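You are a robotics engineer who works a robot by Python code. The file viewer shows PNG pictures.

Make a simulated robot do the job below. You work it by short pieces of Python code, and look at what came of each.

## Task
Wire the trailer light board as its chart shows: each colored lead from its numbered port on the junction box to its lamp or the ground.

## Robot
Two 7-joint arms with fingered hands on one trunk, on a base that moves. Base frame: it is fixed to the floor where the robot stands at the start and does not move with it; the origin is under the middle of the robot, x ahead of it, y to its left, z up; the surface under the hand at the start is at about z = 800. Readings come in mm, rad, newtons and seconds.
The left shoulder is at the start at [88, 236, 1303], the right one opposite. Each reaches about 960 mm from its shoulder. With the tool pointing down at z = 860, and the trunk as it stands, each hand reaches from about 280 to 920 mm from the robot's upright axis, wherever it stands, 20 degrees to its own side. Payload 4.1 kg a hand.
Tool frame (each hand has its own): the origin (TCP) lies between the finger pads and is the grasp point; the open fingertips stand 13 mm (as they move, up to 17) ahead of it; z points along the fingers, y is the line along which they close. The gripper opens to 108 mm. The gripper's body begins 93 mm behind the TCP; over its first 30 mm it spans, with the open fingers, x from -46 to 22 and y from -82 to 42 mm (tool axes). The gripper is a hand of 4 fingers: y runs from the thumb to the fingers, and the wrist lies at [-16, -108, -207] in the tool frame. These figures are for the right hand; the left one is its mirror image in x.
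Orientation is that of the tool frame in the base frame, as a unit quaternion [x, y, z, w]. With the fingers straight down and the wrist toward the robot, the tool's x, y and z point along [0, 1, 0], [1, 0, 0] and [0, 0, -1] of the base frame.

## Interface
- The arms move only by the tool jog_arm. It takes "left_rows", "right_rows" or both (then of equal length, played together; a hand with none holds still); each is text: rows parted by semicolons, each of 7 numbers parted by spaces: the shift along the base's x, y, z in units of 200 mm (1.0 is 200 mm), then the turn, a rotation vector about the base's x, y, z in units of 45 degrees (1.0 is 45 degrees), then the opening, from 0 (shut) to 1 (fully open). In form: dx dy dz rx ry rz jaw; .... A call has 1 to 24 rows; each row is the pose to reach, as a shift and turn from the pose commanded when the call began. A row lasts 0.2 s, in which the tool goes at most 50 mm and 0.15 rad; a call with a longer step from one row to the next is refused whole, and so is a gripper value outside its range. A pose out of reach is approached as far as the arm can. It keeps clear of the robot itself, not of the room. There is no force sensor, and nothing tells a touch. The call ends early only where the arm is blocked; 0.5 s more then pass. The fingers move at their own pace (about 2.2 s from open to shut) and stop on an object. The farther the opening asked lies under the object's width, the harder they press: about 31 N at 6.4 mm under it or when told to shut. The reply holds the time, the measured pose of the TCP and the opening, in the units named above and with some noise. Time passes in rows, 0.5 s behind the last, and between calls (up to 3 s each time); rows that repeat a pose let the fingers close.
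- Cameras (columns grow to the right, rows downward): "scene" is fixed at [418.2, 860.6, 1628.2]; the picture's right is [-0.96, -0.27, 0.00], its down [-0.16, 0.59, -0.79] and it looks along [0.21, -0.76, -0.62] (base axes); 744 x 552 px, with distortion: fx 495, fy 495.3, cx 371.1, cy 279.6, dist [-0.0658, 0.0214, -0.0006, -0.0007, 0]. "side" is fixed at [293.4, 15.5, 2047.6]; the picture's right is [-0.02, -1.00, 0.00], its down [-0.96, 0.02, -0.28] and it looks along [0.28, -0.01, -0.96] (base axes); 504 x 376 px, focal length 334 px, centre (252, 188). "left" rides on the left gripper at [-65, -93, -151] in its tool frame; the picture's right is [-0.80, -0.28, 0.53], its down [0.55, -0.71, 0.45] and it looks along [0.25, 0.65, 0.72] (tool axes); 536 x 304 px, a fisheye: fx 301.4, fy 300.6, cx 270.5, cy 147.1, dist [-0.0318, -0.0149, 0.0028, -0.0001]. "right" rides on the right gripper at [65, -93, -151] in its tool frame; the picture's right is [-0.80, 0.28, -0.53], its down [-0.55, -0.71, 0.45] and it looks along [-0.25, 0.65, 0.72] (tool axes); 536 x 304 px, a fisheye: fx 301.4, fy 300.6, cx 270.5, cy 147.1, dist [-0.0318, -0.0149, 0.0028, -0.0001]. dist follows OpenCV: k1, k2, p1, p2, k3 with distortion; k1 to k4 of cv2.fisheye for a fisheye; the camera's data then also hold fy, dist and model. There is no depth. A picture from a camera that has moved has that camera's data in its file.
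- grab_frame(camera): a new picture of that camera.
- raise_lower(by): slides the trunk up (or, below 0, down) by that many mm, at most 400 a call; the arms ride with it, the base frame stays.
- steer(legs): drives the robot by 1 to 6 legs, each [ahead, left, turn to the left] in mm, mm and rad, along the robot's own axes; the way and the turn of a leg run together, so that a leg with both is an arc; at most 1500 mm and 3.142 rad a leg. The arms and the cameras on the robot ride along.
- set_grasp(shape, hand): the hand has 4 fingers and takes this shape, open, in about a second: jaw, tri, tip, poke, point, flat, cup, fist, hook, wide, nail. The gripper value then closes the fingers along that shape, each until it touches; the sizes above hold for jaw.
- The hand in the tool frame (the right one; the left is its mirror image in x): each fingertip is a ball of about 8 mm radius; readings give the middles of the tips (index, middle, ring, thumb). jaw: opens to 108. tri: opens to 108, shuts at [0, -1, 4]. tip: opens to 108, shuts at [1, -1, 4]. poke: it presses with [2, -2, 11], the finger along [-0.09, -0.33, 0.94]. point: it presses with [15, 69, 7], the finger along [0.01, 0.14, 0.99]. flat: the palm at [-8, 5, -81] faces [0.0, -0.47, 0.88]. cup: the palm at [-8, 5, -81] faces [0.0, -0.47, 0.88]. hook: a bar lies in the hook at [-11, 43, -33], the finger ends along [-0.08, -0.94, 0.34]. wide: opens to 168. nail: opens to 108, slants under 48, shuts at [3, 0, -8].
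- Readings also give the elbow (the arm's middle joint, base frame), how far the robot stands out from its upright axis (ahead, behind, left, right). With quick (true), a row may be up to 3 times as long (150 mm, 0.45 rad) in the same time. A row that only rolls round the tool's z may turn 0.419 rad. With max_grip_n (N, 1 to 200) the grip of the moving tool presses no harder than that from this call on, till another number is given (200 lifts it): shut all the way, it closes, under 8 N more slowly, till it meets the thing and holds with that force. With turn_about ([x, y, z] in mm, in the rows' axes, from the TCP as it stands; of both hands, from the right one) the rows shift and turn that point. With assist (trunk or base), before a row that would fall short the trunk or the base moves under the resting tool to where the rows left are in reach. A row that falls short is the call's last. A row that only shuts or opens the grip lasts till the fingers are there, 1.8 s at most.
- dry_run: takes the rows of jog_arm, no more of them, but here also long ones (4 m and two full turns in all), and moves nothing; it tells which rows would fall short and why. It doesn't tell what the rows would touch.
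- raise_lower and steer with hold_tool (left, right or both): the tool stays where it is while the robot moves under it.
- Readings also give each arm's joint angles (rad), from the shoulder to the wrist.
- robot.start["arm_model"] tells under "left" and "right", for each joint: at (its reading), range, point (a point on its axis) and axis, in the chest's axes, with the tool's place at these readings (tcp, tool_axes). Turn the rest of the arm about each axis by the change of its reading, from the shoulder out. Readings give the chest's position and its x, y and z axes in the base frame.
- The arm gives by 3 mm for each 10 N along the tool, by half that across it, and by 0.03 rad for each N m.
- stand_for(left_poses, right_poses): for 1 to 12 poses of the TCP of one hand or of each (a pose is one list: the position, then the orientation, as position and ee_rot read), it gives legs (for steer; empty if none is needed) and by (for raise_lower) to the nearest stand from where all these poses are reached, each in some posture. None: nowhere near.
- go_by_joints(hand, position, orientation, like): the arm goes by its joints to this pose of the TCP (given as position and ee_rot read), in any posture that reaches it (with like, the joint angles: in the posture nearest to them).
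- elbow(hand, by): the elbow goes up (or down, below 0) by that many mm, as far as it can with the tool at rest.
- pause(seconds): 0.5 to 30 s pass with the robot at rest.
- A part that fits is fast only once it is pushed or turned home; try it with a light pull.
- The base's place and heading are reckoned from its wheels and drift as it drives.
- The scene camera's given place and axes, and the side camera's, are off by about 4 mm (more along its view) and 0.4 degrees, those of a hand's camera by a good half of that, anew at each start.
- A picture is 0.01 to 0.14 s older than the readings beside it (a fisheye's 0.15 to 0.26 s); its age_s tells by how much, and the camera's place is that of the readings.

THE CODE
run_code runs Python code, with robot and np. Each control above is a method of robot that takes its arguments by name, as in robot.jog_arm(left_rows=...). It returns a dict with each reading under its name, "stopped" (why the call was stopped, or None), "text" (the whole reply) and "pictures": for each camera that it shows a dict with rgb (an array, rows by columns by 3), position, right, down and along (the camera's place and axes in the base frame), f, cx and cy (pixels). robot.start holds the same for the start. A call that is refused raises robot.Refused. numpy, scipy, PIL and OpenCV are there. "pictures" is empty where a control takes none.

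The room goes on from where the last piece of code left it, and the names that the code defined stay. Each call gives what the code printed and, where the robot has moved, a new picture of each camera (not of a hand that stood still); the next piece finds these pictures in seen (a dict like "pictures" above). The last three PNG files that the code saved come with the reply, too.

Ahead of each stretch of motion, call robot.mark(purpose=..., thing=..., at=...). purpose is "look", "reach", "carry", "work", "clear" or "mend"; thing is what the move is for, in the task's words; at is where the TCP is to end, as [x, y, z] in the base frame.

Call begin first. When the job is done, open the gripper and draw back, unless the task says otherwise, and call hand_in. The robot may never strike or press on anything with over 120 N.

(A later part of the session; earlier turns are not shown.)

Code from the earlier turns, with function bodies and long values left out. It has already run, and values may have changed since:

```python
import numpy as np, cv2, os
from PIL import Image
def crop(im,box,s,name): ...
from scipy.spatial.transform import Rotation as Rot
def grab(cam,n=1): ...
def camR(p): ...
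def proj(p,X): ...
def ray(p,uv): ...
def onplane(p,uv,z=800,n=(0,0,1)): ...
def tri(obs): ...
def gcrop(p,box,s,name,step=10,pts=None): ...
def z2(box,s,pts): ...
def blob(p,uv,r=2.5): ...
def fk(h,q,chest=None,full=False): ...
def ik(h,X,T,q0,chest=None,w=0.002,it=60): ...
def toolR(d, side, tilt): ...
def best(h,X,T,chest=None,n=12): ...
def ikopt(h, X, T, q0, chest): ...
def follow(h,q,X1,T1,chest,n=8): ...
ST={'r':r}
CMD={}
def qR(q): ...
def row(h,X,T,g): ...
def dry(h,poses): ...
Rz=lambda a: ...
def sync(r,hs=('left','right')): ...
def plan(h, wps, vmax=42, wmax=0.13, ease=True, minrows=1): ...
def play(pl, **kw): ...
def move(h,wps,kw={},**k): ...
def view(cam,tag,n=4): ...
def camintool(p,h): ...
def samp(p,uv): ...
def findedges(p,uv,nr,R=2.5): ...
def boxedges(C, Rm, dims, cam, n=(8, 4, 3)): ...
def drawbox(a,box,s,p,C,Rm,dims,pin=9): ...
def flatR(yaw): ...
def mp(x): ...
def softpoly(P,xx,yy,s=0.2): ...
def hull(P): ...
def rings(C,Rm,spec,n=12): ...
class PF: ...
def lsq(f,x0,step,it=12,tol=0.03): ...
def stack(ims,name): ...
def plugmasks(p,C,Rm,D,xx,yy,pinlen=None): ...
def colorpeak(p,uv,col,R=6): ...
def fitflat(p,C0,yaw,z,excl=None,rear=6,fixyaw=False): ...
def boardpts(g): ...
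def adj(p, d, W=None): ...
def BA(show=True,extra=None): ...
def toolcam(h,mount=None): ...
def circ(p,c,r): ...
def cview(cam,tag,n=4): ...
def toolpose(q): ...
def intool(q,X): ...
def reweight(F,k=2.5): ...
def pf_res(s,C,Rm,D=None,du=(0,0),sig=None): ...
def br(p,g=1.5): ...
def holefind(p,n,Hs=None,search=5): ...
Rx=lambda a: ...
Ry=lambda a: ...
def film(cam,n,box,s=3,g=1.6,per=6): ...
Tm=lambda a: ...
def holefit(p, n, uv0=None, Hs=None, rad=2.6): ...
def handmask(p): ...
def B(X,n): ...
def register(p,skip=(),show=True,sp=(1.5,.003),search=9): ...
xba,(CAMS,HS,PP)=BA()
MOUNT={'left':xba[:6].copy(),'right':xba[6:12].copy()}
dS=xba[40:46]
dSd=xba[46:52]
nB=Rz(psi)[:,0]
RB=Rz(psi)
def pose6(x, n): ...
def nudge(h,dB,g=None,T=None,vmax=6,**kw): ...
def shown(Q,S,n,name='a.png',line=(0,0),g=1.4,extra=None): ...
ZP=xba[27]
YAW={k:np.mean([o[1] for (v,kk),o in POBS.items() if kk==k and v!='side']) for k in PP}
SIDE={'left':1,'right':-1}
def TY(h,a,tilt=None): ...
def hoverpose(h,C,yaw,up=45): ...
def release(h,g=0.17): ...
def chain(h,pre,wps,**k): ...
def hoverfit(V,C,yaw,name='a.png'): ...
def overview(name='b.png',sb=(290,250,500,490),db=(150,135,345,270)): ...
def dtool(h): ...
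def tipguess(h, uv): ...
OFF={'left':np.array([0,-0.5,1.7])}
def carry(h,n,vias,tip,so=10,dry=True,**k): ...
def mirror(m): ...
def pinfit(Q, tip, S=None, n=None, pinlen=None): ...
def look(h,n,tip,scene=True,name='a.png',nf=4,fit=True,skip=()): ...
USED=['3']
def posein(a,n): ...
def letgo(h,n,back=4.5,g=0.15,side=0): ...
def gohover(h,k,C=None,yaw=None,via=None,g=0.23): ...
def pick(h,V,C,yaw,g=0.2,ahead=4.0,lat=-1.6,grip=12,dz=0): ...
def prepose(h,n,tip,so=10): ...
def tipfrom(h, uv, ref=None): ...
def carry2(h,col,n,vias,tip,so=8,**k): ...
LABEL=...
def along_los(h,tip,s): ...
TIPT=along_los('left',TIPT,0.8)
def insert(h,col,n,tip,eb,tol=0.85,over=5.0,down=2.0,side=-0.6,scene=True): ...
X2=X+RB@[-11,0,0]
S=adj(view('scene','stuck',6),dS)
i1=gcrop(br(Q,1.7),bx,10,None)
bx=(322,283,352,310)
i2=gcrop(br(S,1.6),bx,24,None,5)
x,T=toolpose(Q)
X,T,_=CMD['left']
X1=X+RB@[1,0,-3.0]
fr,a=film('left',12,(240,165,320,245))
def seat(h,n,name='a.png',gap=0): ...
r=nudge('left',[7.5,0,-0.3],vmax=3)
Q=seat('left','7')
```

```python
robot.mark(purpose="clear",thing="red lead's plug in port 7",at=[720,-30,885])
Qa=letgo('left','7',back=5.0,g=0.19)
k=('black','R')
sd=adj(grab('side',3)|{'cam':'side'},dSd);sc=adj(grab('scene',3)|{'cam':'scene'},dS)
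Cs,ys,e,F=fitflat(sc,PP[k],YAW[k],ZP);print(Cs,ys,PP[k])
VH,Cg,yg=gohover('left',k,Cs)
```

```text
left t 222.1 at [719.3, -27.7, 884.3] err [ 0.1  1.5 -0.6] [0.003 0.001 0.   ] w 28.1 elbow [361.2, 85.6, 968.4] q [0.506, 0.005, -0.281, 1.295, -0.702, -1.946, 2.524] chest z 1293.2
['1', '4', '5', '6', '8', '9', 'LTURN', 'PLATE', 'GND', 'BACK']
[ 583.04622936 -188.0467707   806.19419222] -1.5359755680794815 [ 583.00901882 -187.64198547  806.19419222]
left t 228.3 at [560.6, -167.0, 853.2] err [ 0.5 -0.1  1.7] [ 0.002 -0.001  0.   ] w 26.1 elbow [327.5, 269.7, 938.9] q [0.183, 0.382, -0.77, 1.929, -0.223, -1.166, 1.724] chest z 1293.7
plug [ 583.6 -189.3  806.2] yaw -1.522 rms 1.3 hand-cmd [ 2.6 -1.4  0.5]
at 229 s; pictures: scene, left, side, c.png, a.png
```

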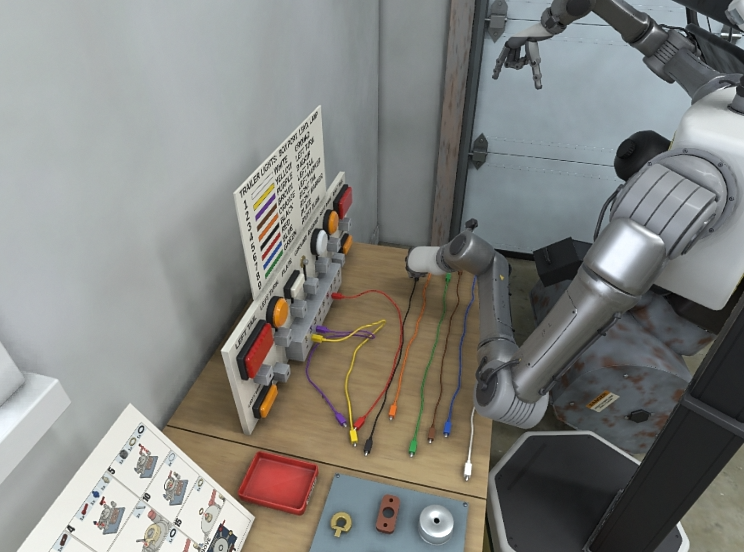

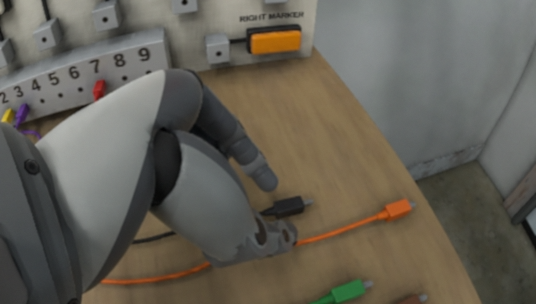

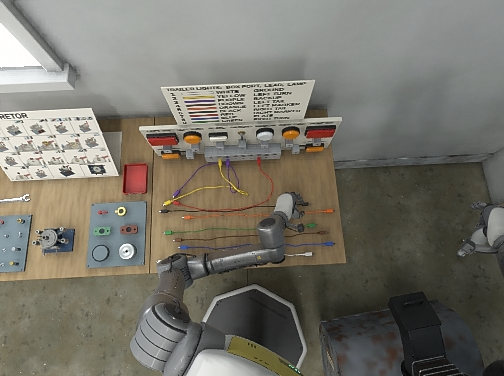

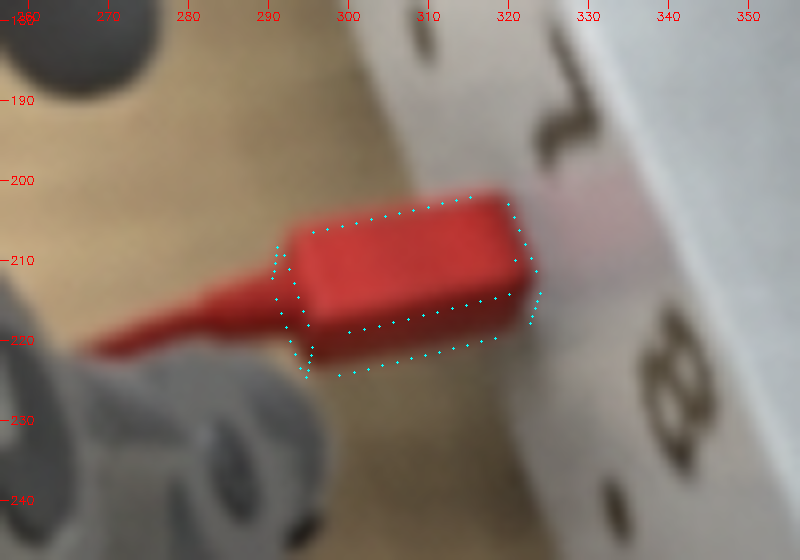

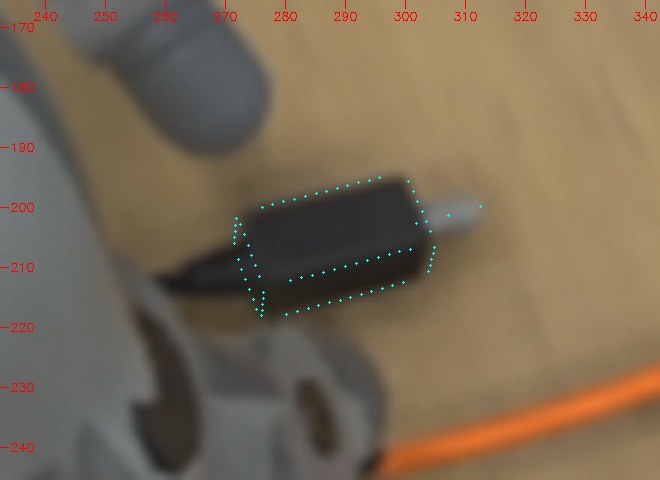

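```python
ZG={'left':811.0,'right':811.0}
VG=pick('left',VH,Cg,yg,grip=18)
x,T=toolpose(VG);print(x-CMD['left'][0])
```

```text
left t 234.5 at [583.8, -186.1, 812.8] err [ 0.1 -1.6  1.8] [ 0.003  0.002 -0.001] w 9.0 elbow [331.4, 247.1, 939.9] q [0.216, 0.33, -0.763, 1.742, -0.258, -1.061, 1.775] chest z 1293.3
[[-4.6, 8.7, 4.1], [8.5, -3.5, -57.8], [26.6, -7.5, -66.0], [0.3, -11.3, 3.6]]
[ 0.42762191 -1.28608817  2.30936051]
at 235 s; pictures: scene, left, side, a.png
```

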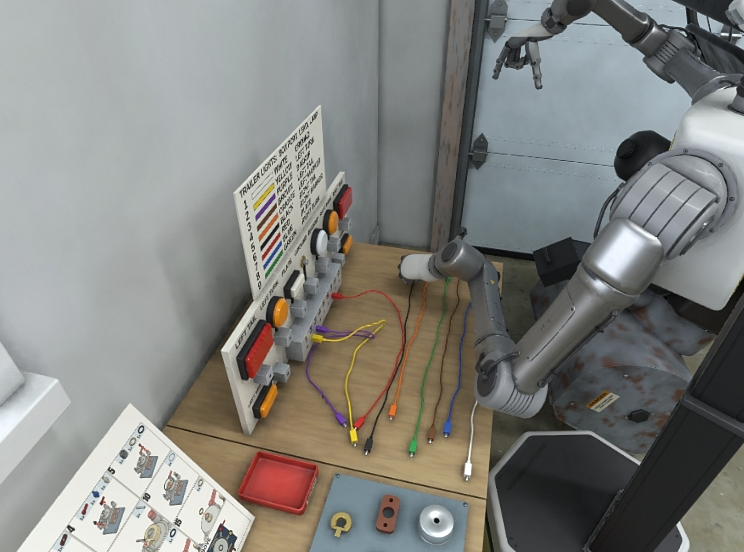

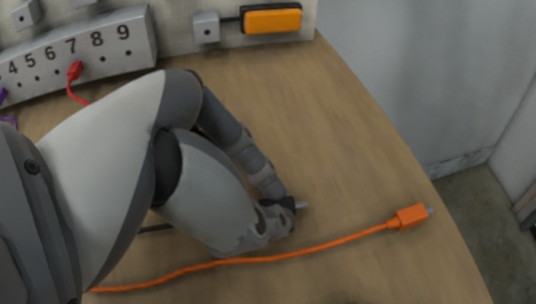

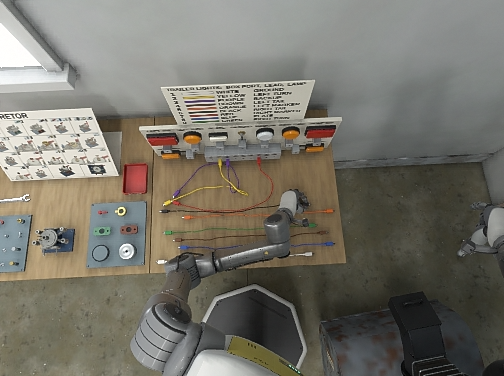

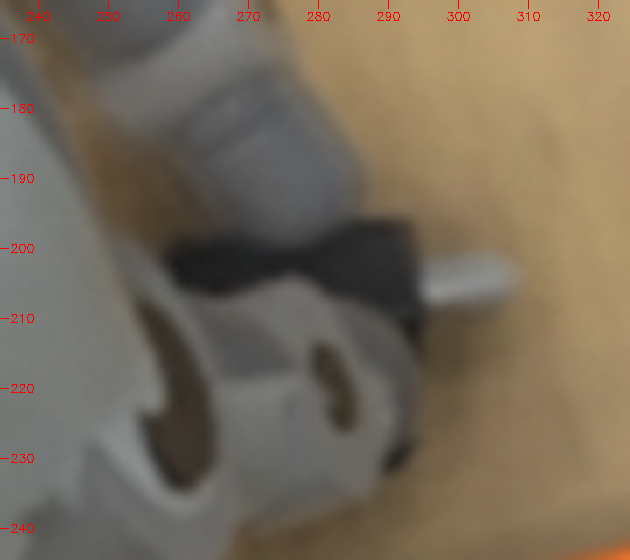

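```python
fr,a=film('left',12,(240,165,320,245));Image.fromarray(a).save('a.png')
```

```text
at 240 s; pictures: a.png
```

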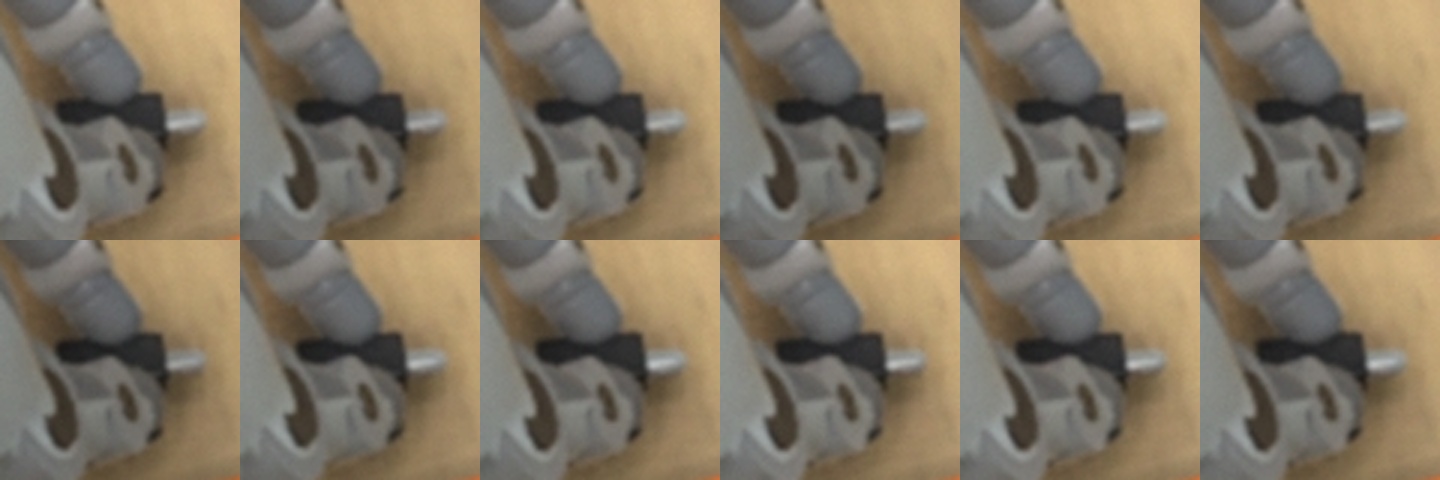

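```python
def carry(h,n,vias,tip,so=10,**k):
    Xp,Tp=prepose(h,n,tip,so);X0,T0,_=CMD[h]
    wps=[(X0+[0,0,22],T0,0)]+[(np.array(X,float),TY(h,a),0) for X,a in vias]+[(Xp-14*nB+[0,0,1],Tp,0),(Xp,Tp,0)]
    pl=plan(h,wps,vmax=k.get('vmax',32),wmax=0.11)
    # slow last stretch so that the arm's friction settles in the push direction
    keep=pl[-2];pl=pl[:-1]+[(Xp-5*nB,Tp,0),(Xp-2*nB,Tp,0),(Xp,Tp,0)] if np.linalg.norm(keep[0]-Xp)>6 else pl
    t=robot.dry_run(**{h+'_rows':';'.join(row(h,*p) for p in pl[::1 if len(pl)<=24 else 2])})['text'];print(len(pl),t.split('\n')[0])
    if 'every row' not in t: return None
    return play({h:pl},max_grip_n=k.get('grip',12))
TIPT=tipfrom('left',(307.5,203.3));OFF['left']=np.array([0.2,-1.3,2.0])
Q,_,eb=carry2('left','black','6',[((575,-140,875),-1.2),((590,-50,890),-0.6),((660,10,875),-0.02)],TIPT,so=6)
```

```text
20 every row is in reach
left t 244.9 at [731.6, 17.1, 844.7] err [-1.1  0.8  0.6] [-0.002  0.001  0.001] w 7.1 elbow [353.2, 120.9, 959.6] q [0.435, 0.058, -0.251, 1.288, -0.675, -1.84, 2.539] chest z 1293.2
holes ['1', '4', '5', '6', '8', 'LMARK', 'PLATE', 'GND'] d [-0.6 -0.1  0.1] hand-cmd [-0.2  0.1  1.1] [-3.  2. -1.] rigid tip [-6.38  1.4  -0.95]
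at 247 s; pictures: scene, left, side, a.png
```

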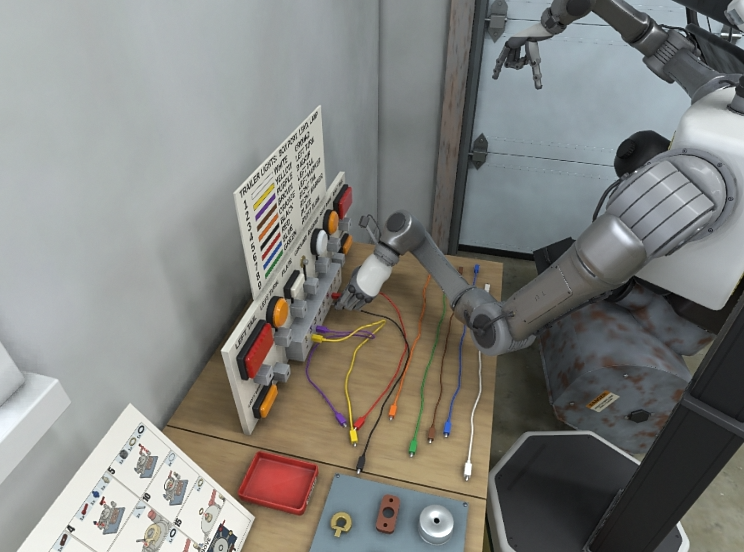

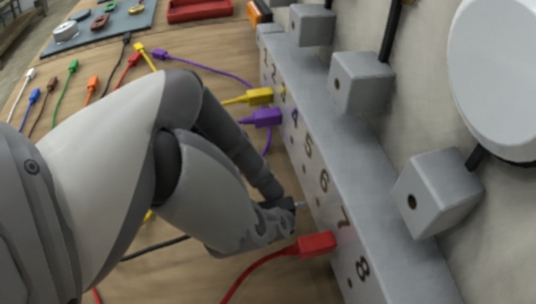

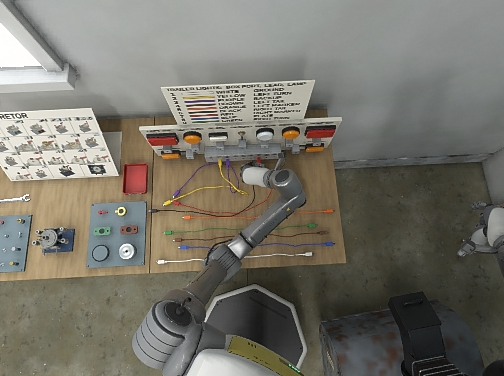

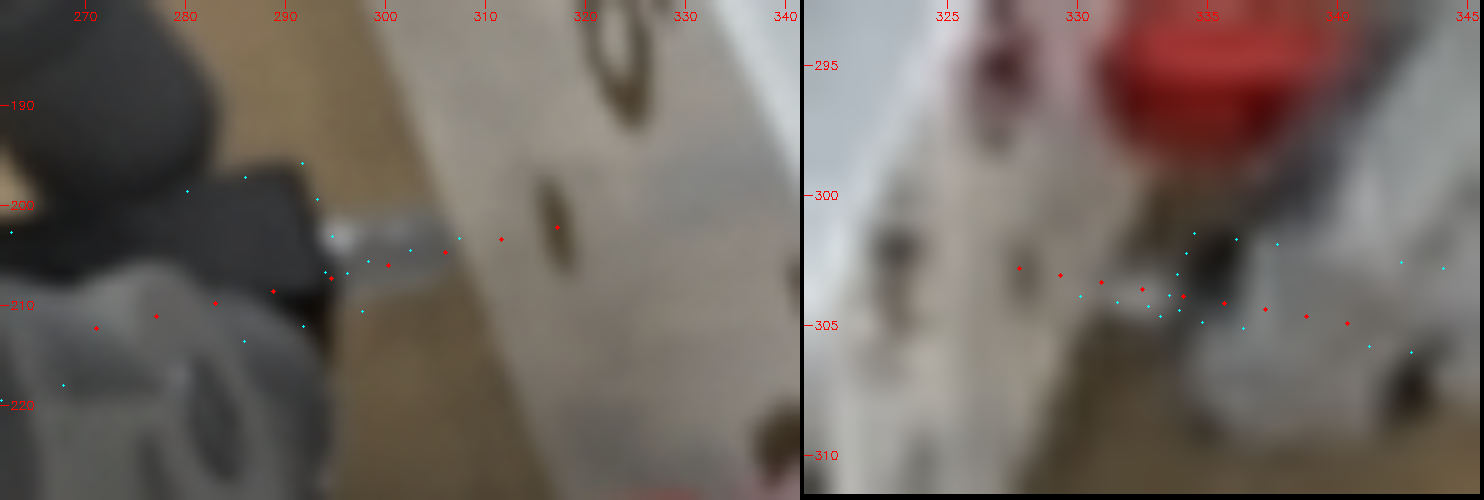

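```python
def retip(h,Q,n,uv,s=0,ref=None):
    tip=along_los(h,tipfrom(h,uv,ref),s);x,T=toolpose(Q);eb=B(x+T@tip,n);print('tip',tip.round(1),eb);return tip,eb
def start(h,col,n,tip,eb,tol=0.9,depth=5.0,scene=True):
    robot.mark(purpose="work",thing=f"{col} lead's plug into {LABEL[n]}",at=[float(v) for v in CMD[h][0]+(9.6-eb[0])*nB])
    for it in range(3):
        if np.hypot(eb[1],eb[2])<=tol: break
        fw=max(-1.2-eb[0],0)*(0.75 if eb[0]<-4.5 else 1)
        nudge(h,[fw,-0.9*eb[1],-0.9*eb[2]],vmax=3);Q,_,eb=look(h,n,tip,fit=False,name='b.png',scene=scene)
    else:
        if np.hypot(eb[1],eb[2])>tol: print('not aligned');return Q,eb
    X,T,_=CMD[h];X0=X+RB@[max(-eb[0]-0.5,0),-eb[1],-eb[2]];X1=X+RB@[depth-eb[0],-eb[1]-0.5*SIDE[h],-eb[2]-0.5]
    move(h,[(X0,T,0),(X1,T,0)],vmax=3.2)
    Q,_,eb=look(h,n,tip,fit=False,scene=scene);return Q,eb
TIPT,eb=retip('left',Q,'6',(306.5,204),0.6)
Q,eb=start('left','black','6',TIPT,eb)
```

```text
tip [-15.2  -2.8  20.3] [-7.33  0.84 -0.59]
left t 248.5 at [736.4, 17.0, 845.8] err [-0.9  1.3  1.1] [-0.003  0.005 -0.002] w 8.9 elbow [358.7, 121.0, 957.9] q [0.443, 0.059, -0.246, 1.272, -0.672, -1.833, 2.541] chest z 1293.2
holes ['1', '4', '5', '8', 'LMARK', 'PLATE', 'GND'] d [-0.7 -0.   0.7] hand-cmd [-0.3  0.4  0.7] [-3.  2. -1.] rigid tip [-2.83  0.3  -0.46]
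left t 252.4 at [744.2, 16.7, 845.0] err [-1.   1.6  0.4] [-0.003  0.001  0.   ] w 6.0 elbow [364.6, 119.4, 962.4] q [0.463, 0.075, -0.258, 1.248, -0.644, -1.833, 2.555] chest z 1293.5
holes ['1', '4', '5', '8', 'PLATE', 'GND'] d [ 0.3 -1.2  0.8] hand-cmd [-0.6 -0.   1.5] [-6.  3. -1.] rigid tip [ 4.69 -0.92  0.25]
at 254 s; pictures: scene, left, side, b.png, a.png
```

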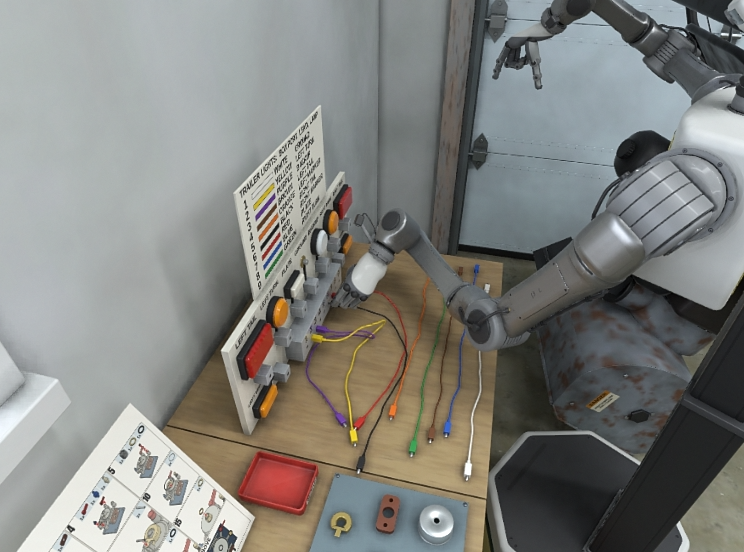

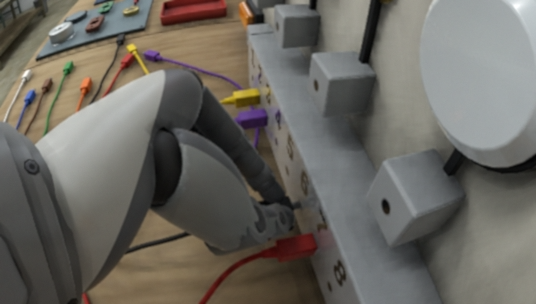

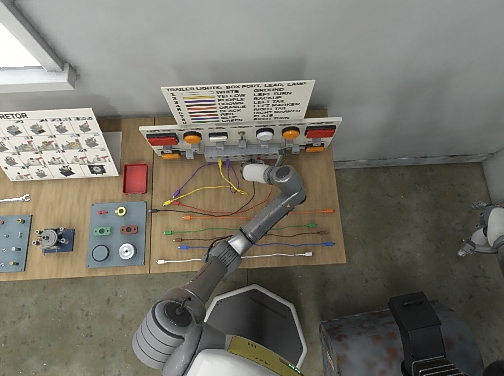

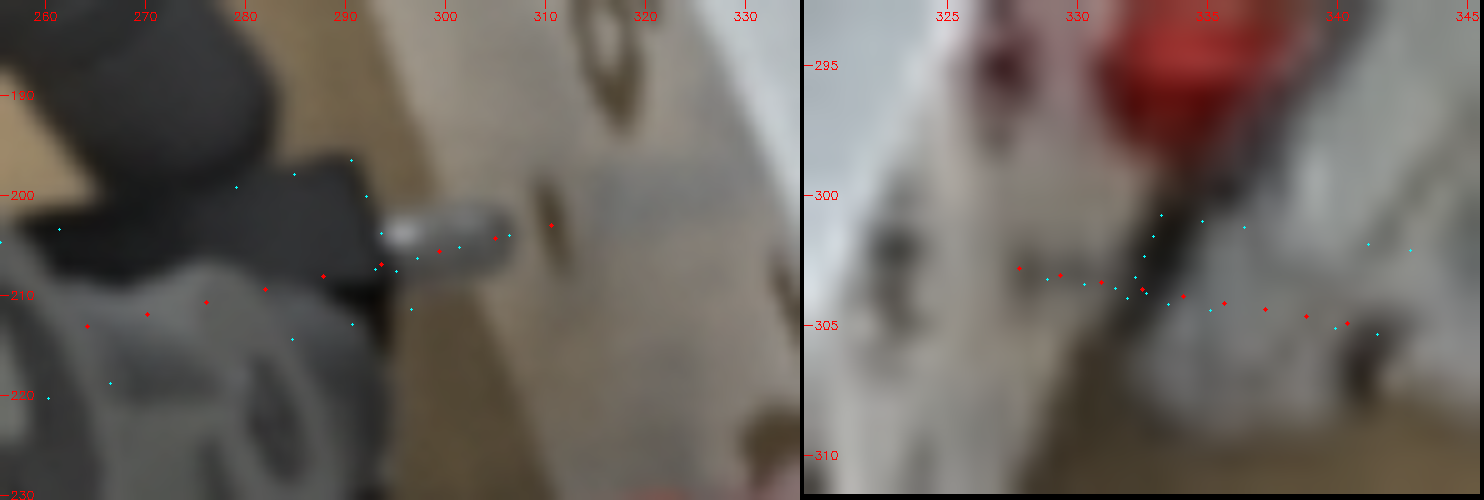

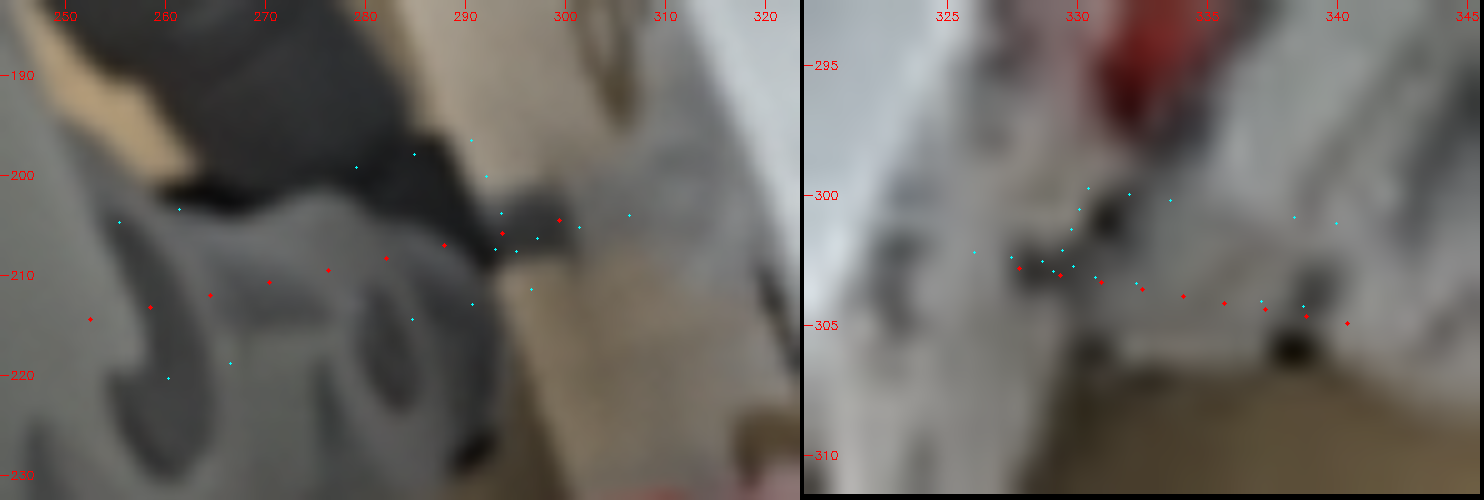

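```python
print(ST['r']['left_fingertips'])
r=nudge('left',[3.3,0.3,-0.8],vmax=2)
Q,_,eb=look('left','6',TIPT,fit=False);print(r['left_fingertips'])
```

```text
[[-1.0, 7.2, 4.4], [9.0, -3.0, -63.7], [27.9, -5.3, -70.8], [-0.6, -10.7, 2.9]]
left t 257.4 at [747.1, 14.6, 845.5] err [-1.4 -0.9  1.7] [-0.002  0.003  0.001] w 5.1 elbow [370.6, 120.2, 965.0] q [0.469, 0.075, -0.255, 1.236, -0.641, -1.827, 2.557] chest z 1294.6
holes ['1', '4', '8', 'PLATE', 'GND'] d [-0.7 -0.3 -0.4] hand-cmd [-1.9 -0.4  1.8] [-0.  3.  1.] rigid tip [ 6.69 -0.92 -0.2 ]
[[-2.1, 6.9, 3.6], [9.0, -3.0, -63.7], [27.2, -3.5, -71.3], [-1.4, -9.8, 3.3]]
at 260 s; pictures: scene, side, a.png
```

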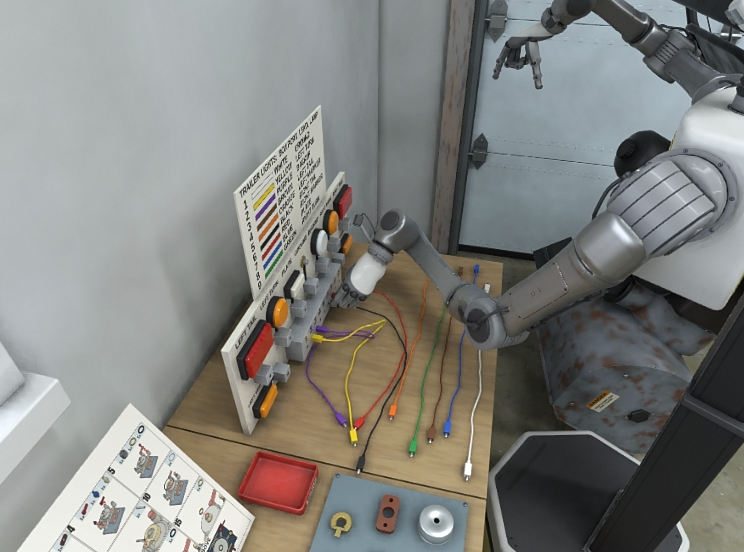

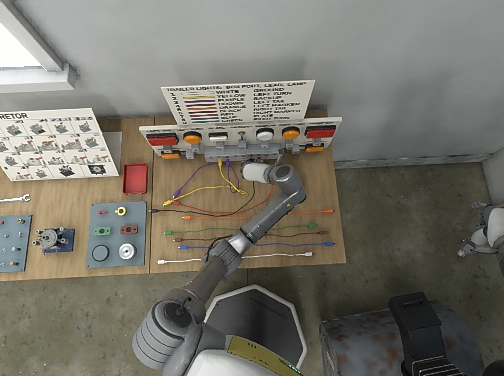

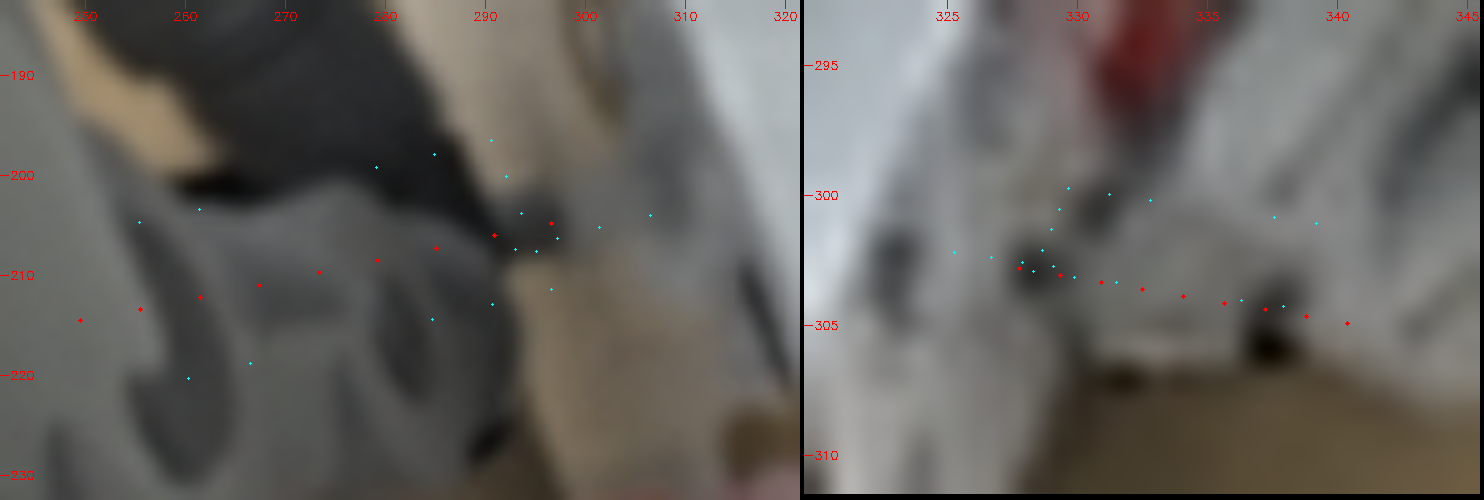

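```python
FMID={'left':np.array([-0.8,-1.0,3.3]),'right':np.array([0.8,-1.0,3.3])}
FREE={'left':np.array([-0.3,-0.4,1.3]),'right':np.array([0.,0,0])}
def cmdfor(h,n,pb,T=None):
    T=CMD[h][1] if T is None else T
    return HS[n]+RB@(np.array(pb,float)-FREE[h])-T@FMID[h]
def regrip_open(h,n,gap,side=0,g=0.175):
    X,T,_=CMD[h];X2=cmdfor(h,n,[-gap-19,side,-1.0]);d=RB.T@(X2-X)
    Xa=X+RB@[-1.5,d[1]*0.5,0.8];Xb=X+RB@[d[0]*0.8,d[1],0]
    return [(Xa,T,g),(Xa,T,g),(Xb,T,g),((Xb+X2)/2,T,g),(X2,T,g)]
r=play({'left':regrip_open('left','6',4.5,2.0)})
Q=seat('left','6',gap=4.5)
```

```text
left t 263.0 at [738.8, 17.7, 839.4] err [0.6 0.6 1.6] [-0.003  0.001  0.   ] w 20.5 elbow [361.2, 120.3, 959.6] q [0.442, 0.07, -0.26, 1.257, -0.654, -1.824, 2.562] chest z 1293.1
holes ['1', '4', '5', '8', 'LMARK', 'PLATE', 'GND'] hand-cmd [-0.2  0.6  0.6] tips [[-24.1, 21.5, -2.9], [-23.7, -14.3, -1.4]]
at 264 s; pictures: scene, left, side, a.png
```

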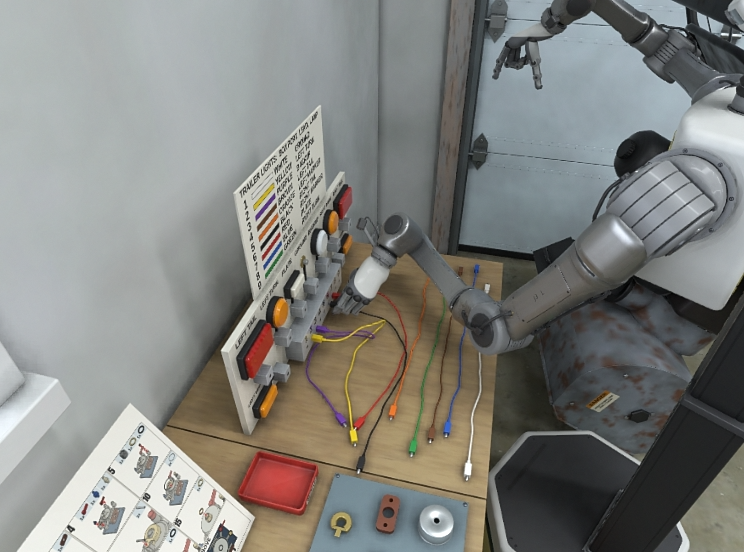

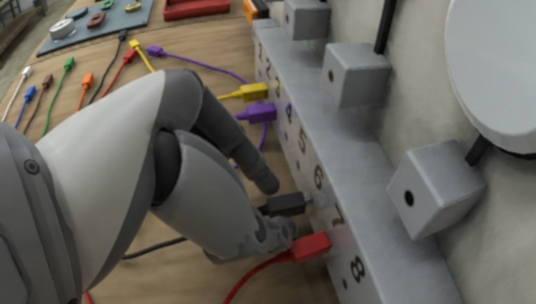

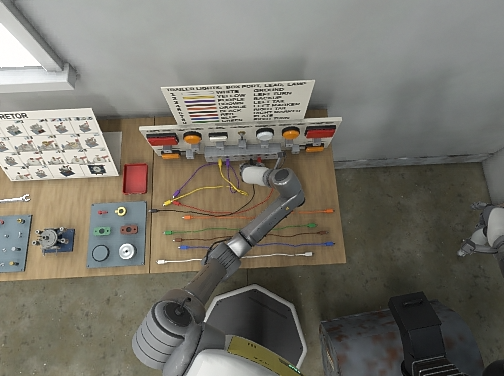

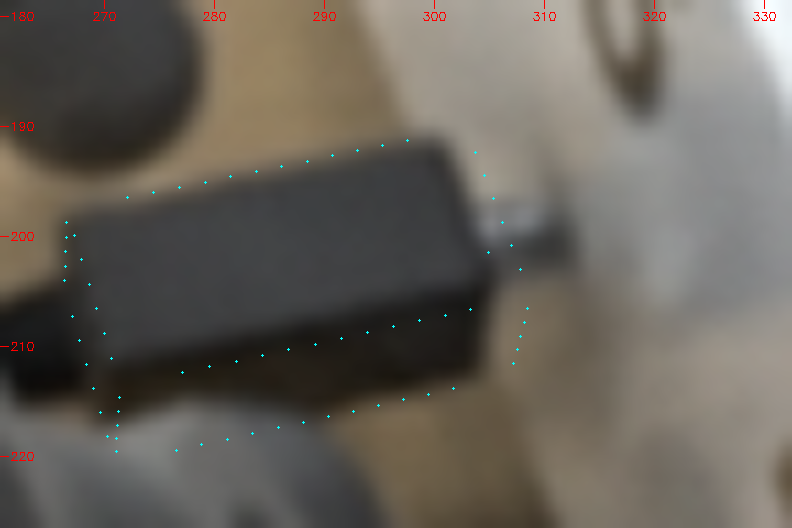

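```python
def grip_push(h,n,Q,gap,over=4.3,dz=0):
    X,T,g=CMD[h];x,Tq=toolpose(Q);m=B(x+Tq@FMID[h],n)
    X1=X+RB@[0,-m[1]-0.3*SIDE[h],-1.0-m[2]+dz];X2=X1+RB@[gap+over,0,-0.4]
    pl=chain(h,[(X1,T,0.12),(X1,T,0),(X1,T,0)],[(X2,T,0)],vmax=3)
    play({h:pl},max_grip_n=18);return seat(h,n)
Q=grip_push('left','6',Q,6.2)
```

```text
left t 268.7 at [745.0, 14.2, 839.3] err [-3.8  0.1  1.2] [-0.002  0.005  0.003] w 6.6 elbow [369.6, 116.9, 964.8] q [0.469, 0.068, -0.253, 1.215, -0.644, -1.813, 2.567] chest z 1294.1
holes ['1', '4', '5', '8', 'PLATE', 'GND'] hand-cmd [-3.5 -1.   1.1] tips [[-15.0, 10.6, -2.2], [-16.0, -11.5, 0.1]]
at 270 s; pictures: scene, left, side, a.png
```

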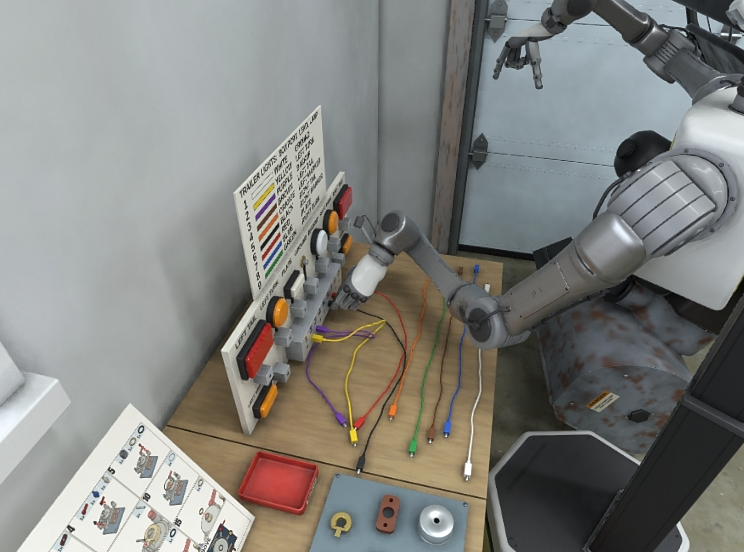

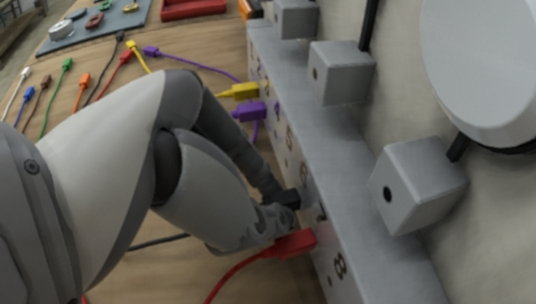

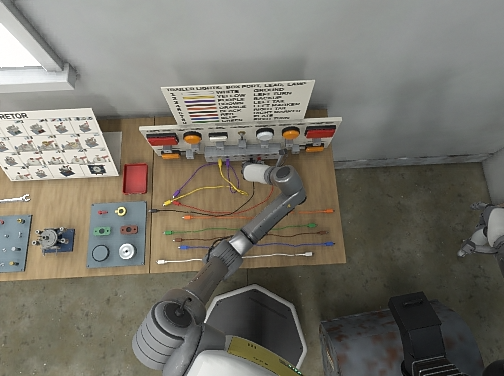

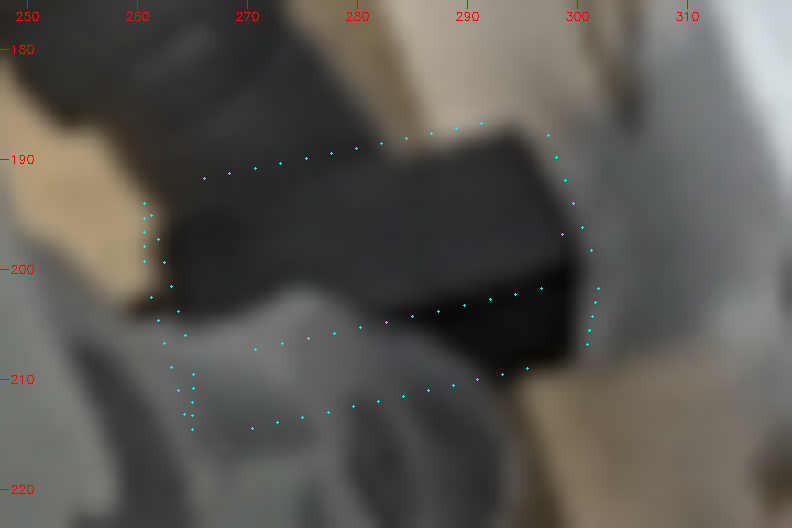

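```python
r=nudge('left',[1.3,1.8,0.6],vmax=3)
Q=seat('left','6')
```

```text
left t 272.5 at [745.1, 14.1, 841.9] err [-5.  -1.9  3.2] [-0.002  0.007  0.003] w 6.4 elbow [369.4, 117.7, 960.5] q [0.469, 0.07, -0.251, 1.22, -0.642, -1.813, 2.562] chest z 1294.1
holes ['1', '4', '5', '8', 'PLATE', 'GND'] hand-cmd [-4.2 -1.8  1.4] tips [[-14.6, 10.1, -1.3], [-15.5, -10.5, 1.2]]
at 274 s; pictures: scene, side, a.png
```

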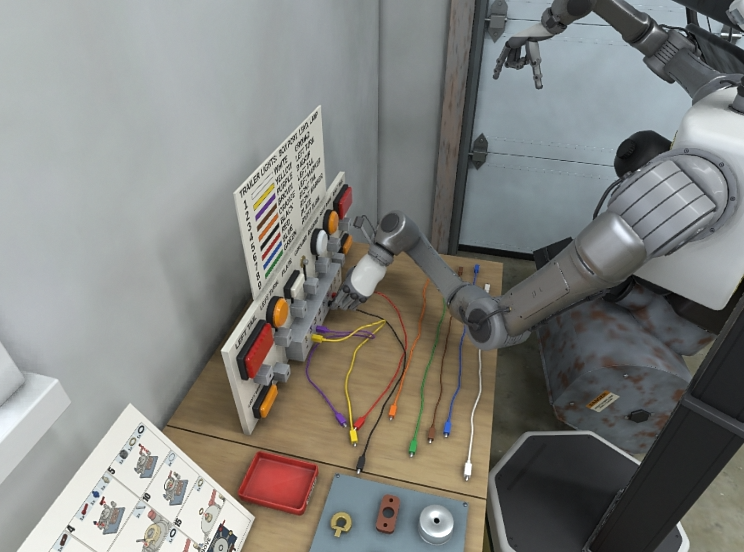

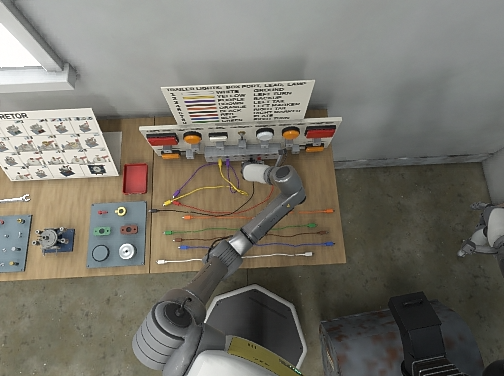

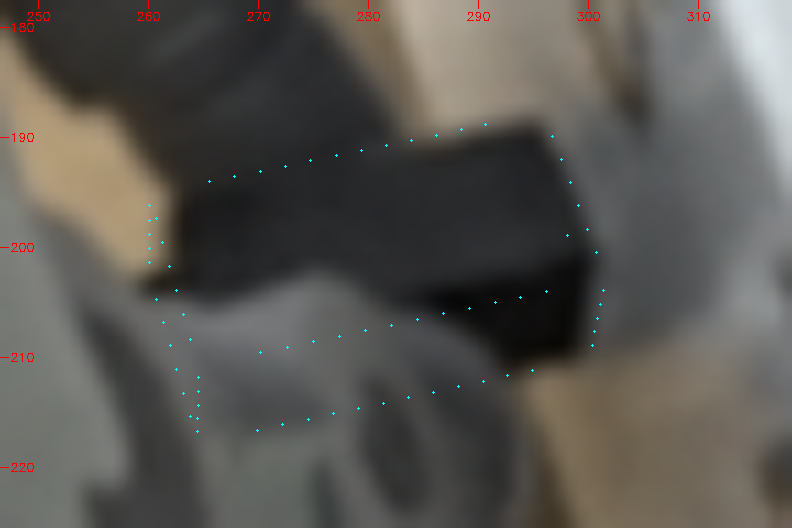

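```python
robot.mark(purpose="clear",thing="black lead's plug in port 6",at=[720,0,885])
Qa=letgo('left','6',back=5.5,g=0.165,side=0.5)
k=('orange','R')
sc=adj(grab('scene',3)|{'cam':'scene'},dS);rr=adj(grab('right',3)|{'cam':'right'},MOUNT['right'])
Cs,ys,e,F=fitflat(rr,PP[k],YAW[k],ZP);print(Cs,ys,PP[k])
VH,Cg,yg=gohover('left',k,Cs)
```

```text
left t 276.1 at [717.0, 3.1, 884.9] err [-1.   1.6 -0.1] [-0.003  0.001  0.   ] w 29.3 elbow [357.2, 112.6, 959.6] q [0.452, 0.047, -0.276, 1.382, -0.691, -1.948, 2.487] chest z 1293.1
['1', '4', '5', '8', 'LTURN', 'PLATE', 'GND']
[ 554.69264333 -277.50937905  806.19419222] -1.5628188758692616 [ 554.35741281 -278.24640583  806.19419222]
left t 282.2 at [529.7, -256.0, 850.0] err [-2.3  0.1 -1.5] [0.    0.002 0.006] w 26.0 elbow [353.0, 200.3, 944.3] q [0.34, 0.265, -0.927, 1.768, -0.278, -1.232, 1.878] chest z 1293.4
plug [ 554.7 -280.   806.2] yaw -1.546 rms 2.02 hand-cmd [-0.6 -1.8 -1.1]
at 283 s; pictures: scene, left, side, c.png, a.png
```

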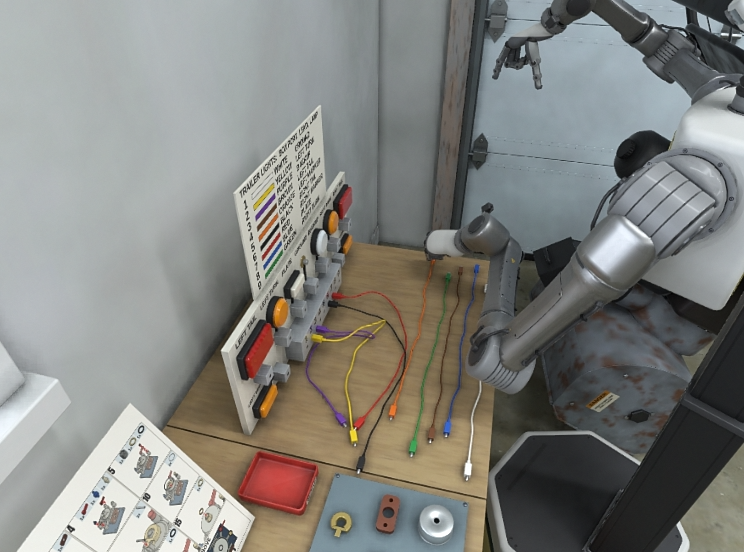

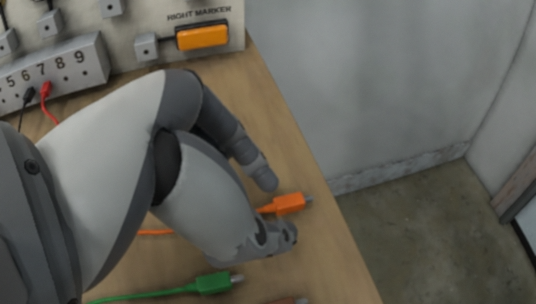

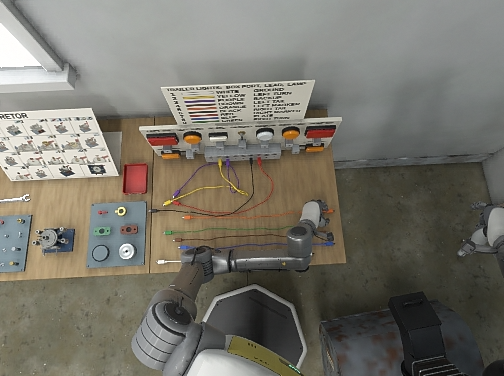

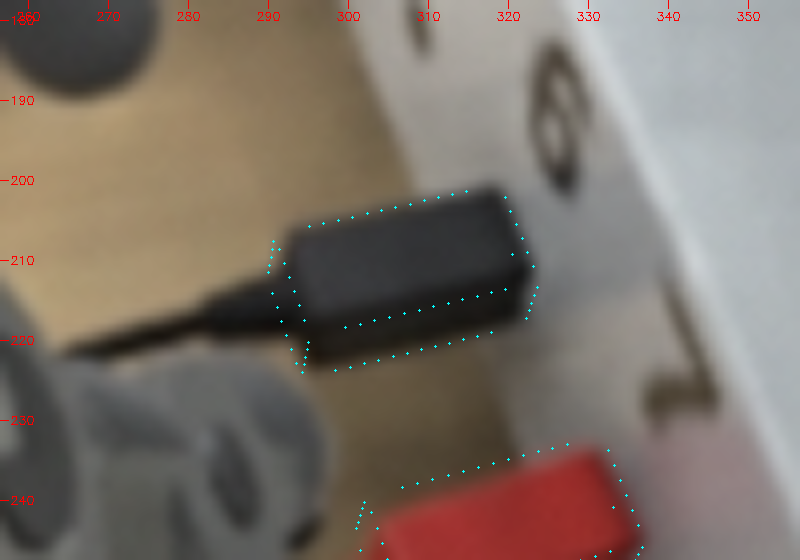

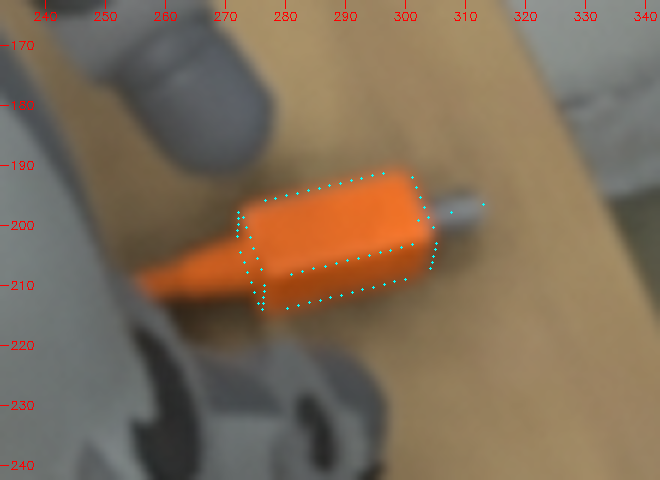

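```python
def pick(h,V,C,yaw,g=0.2,ahead=4.5,lat=-1.6,grip=12,dz=0,roll=0.07):
    xx,_=toolpose(V);off=(xx-CMD[h][0])*0.5;off[2]=0
    T=TY(h,yaw+0.02*SIDE[h]);d=Rz(yaw)[:,0]
    G=np.r_[(C-ahead*d-lat*T[:,1]-off)[:2],ZG[h]+dz]
    T2=Rot.from_rotvec(-d*roll*SIDE[h]).as_matrix()@T;pv=np.array([0,-1.6,7.]);G=G+T@pv-T2@pv-[0,0,roll*10];T=T2
    pl=plan(h,[(G+[0,0,19]-2*d,T,g),(G+[0,0,6],T,g),(G,T,g)],vmax=11)
    pl+=[(G,T,g),(G,T,0.0),(G,T,0.0)]
    r=play({h:pl},max_grip_n=grip)
    V=cview(h,'grasp',3);print(r[h+'_fingertips'],'hand z',toolpose(V)[0][2].round(1))
    bx=(235,165,325,245) if h=='left' else (215,165,305,245)
    gcrop(br(V,1.4),bx,7,'a.png');return V
VG=pick('left',VH,Cg,yg)
```

```text
left t 288.3 at [556.5, -273.7, 813.6] err [-0.4  0.8  3.4] [ 0.002 -0.005  0.   ] w 10.2 elbow [361.4, 176.5, 950.2] q [0.384, 0.234, -0.894, 1.597, -0.204, -1.124, 1.897] chest z 1292.8
[[-1.0, 12.2, 3.6], [8.2, -2.7, -54.8], [27.2, -7.9, -63.0], [-1.0, -11.2, 3.1]] hand z 813.7
at 289 s; pictures: scene, left, side, a.png
```

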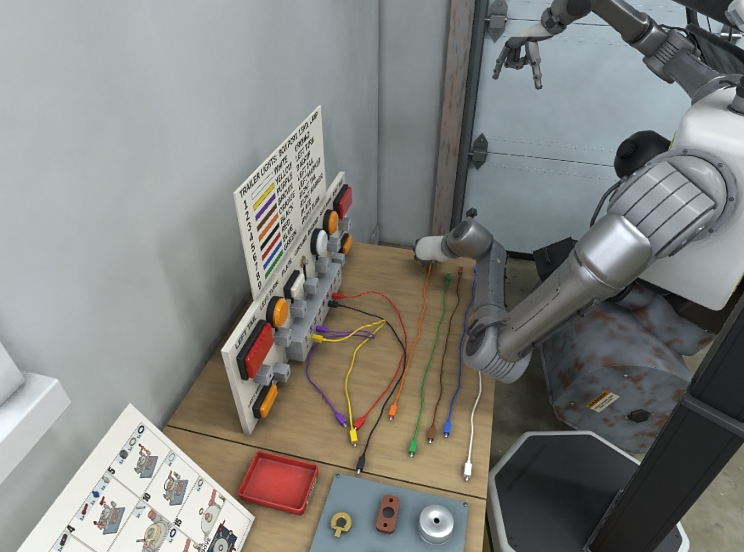

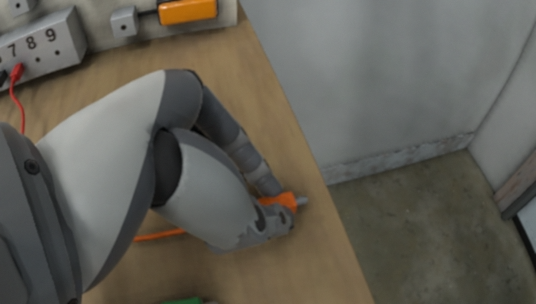

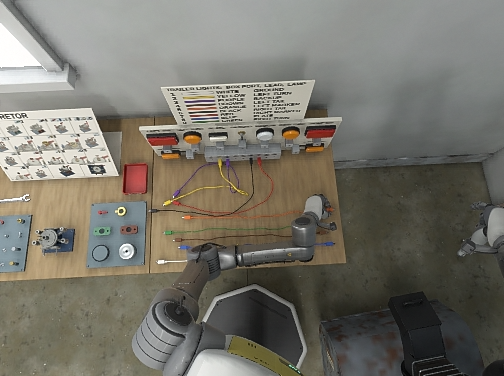

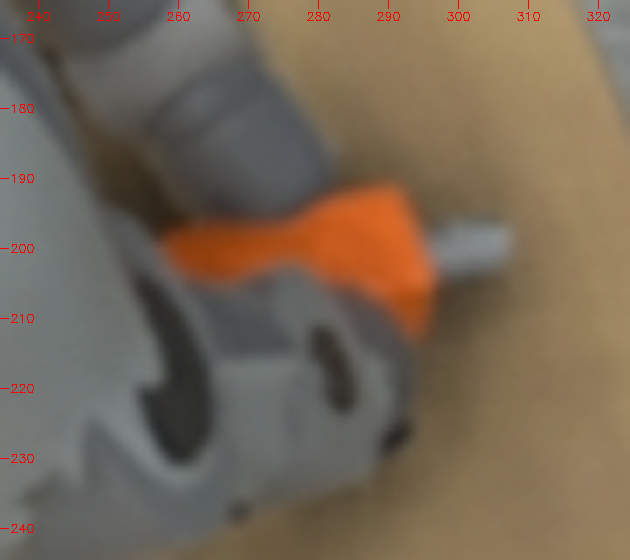

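```python
TIPT=tipfrom('left',(307.8,202.0));OFF['left']=np.array([0.0,-0.6,1.5]);YC_={'left':0.025,'right':-0.025}
Q,_,eb=carry2('left','orange','5',[((540,-235,890),-1.15),((555,-110,925),-0.55),((645,25,895),-0.02)],TIPT,so=6)
```

```text
22 every row is in reach
left t 294.7 at [732.6, 45.7, 845.1] err [0.9 0.6 0.9] [-0.002  0.003  0.005] w 10.2 elbow [349.6, 140.9, 951.2] q [0.386, 0.089, -0.232, 1.361, -0.675, -1.831, 2.496] chest z 1292.6
holes ['1', '4', '5', 'LMARK', 'PLATE'] d [ 0.7 -0.1 -0.1] hand-cmd [ 0.6 -1.1  2.8] [-2. -1.  3.] rigid tip [-5.42 -0.45  1.29]
at 297 s; pictures: scene, left, side, a.png
```

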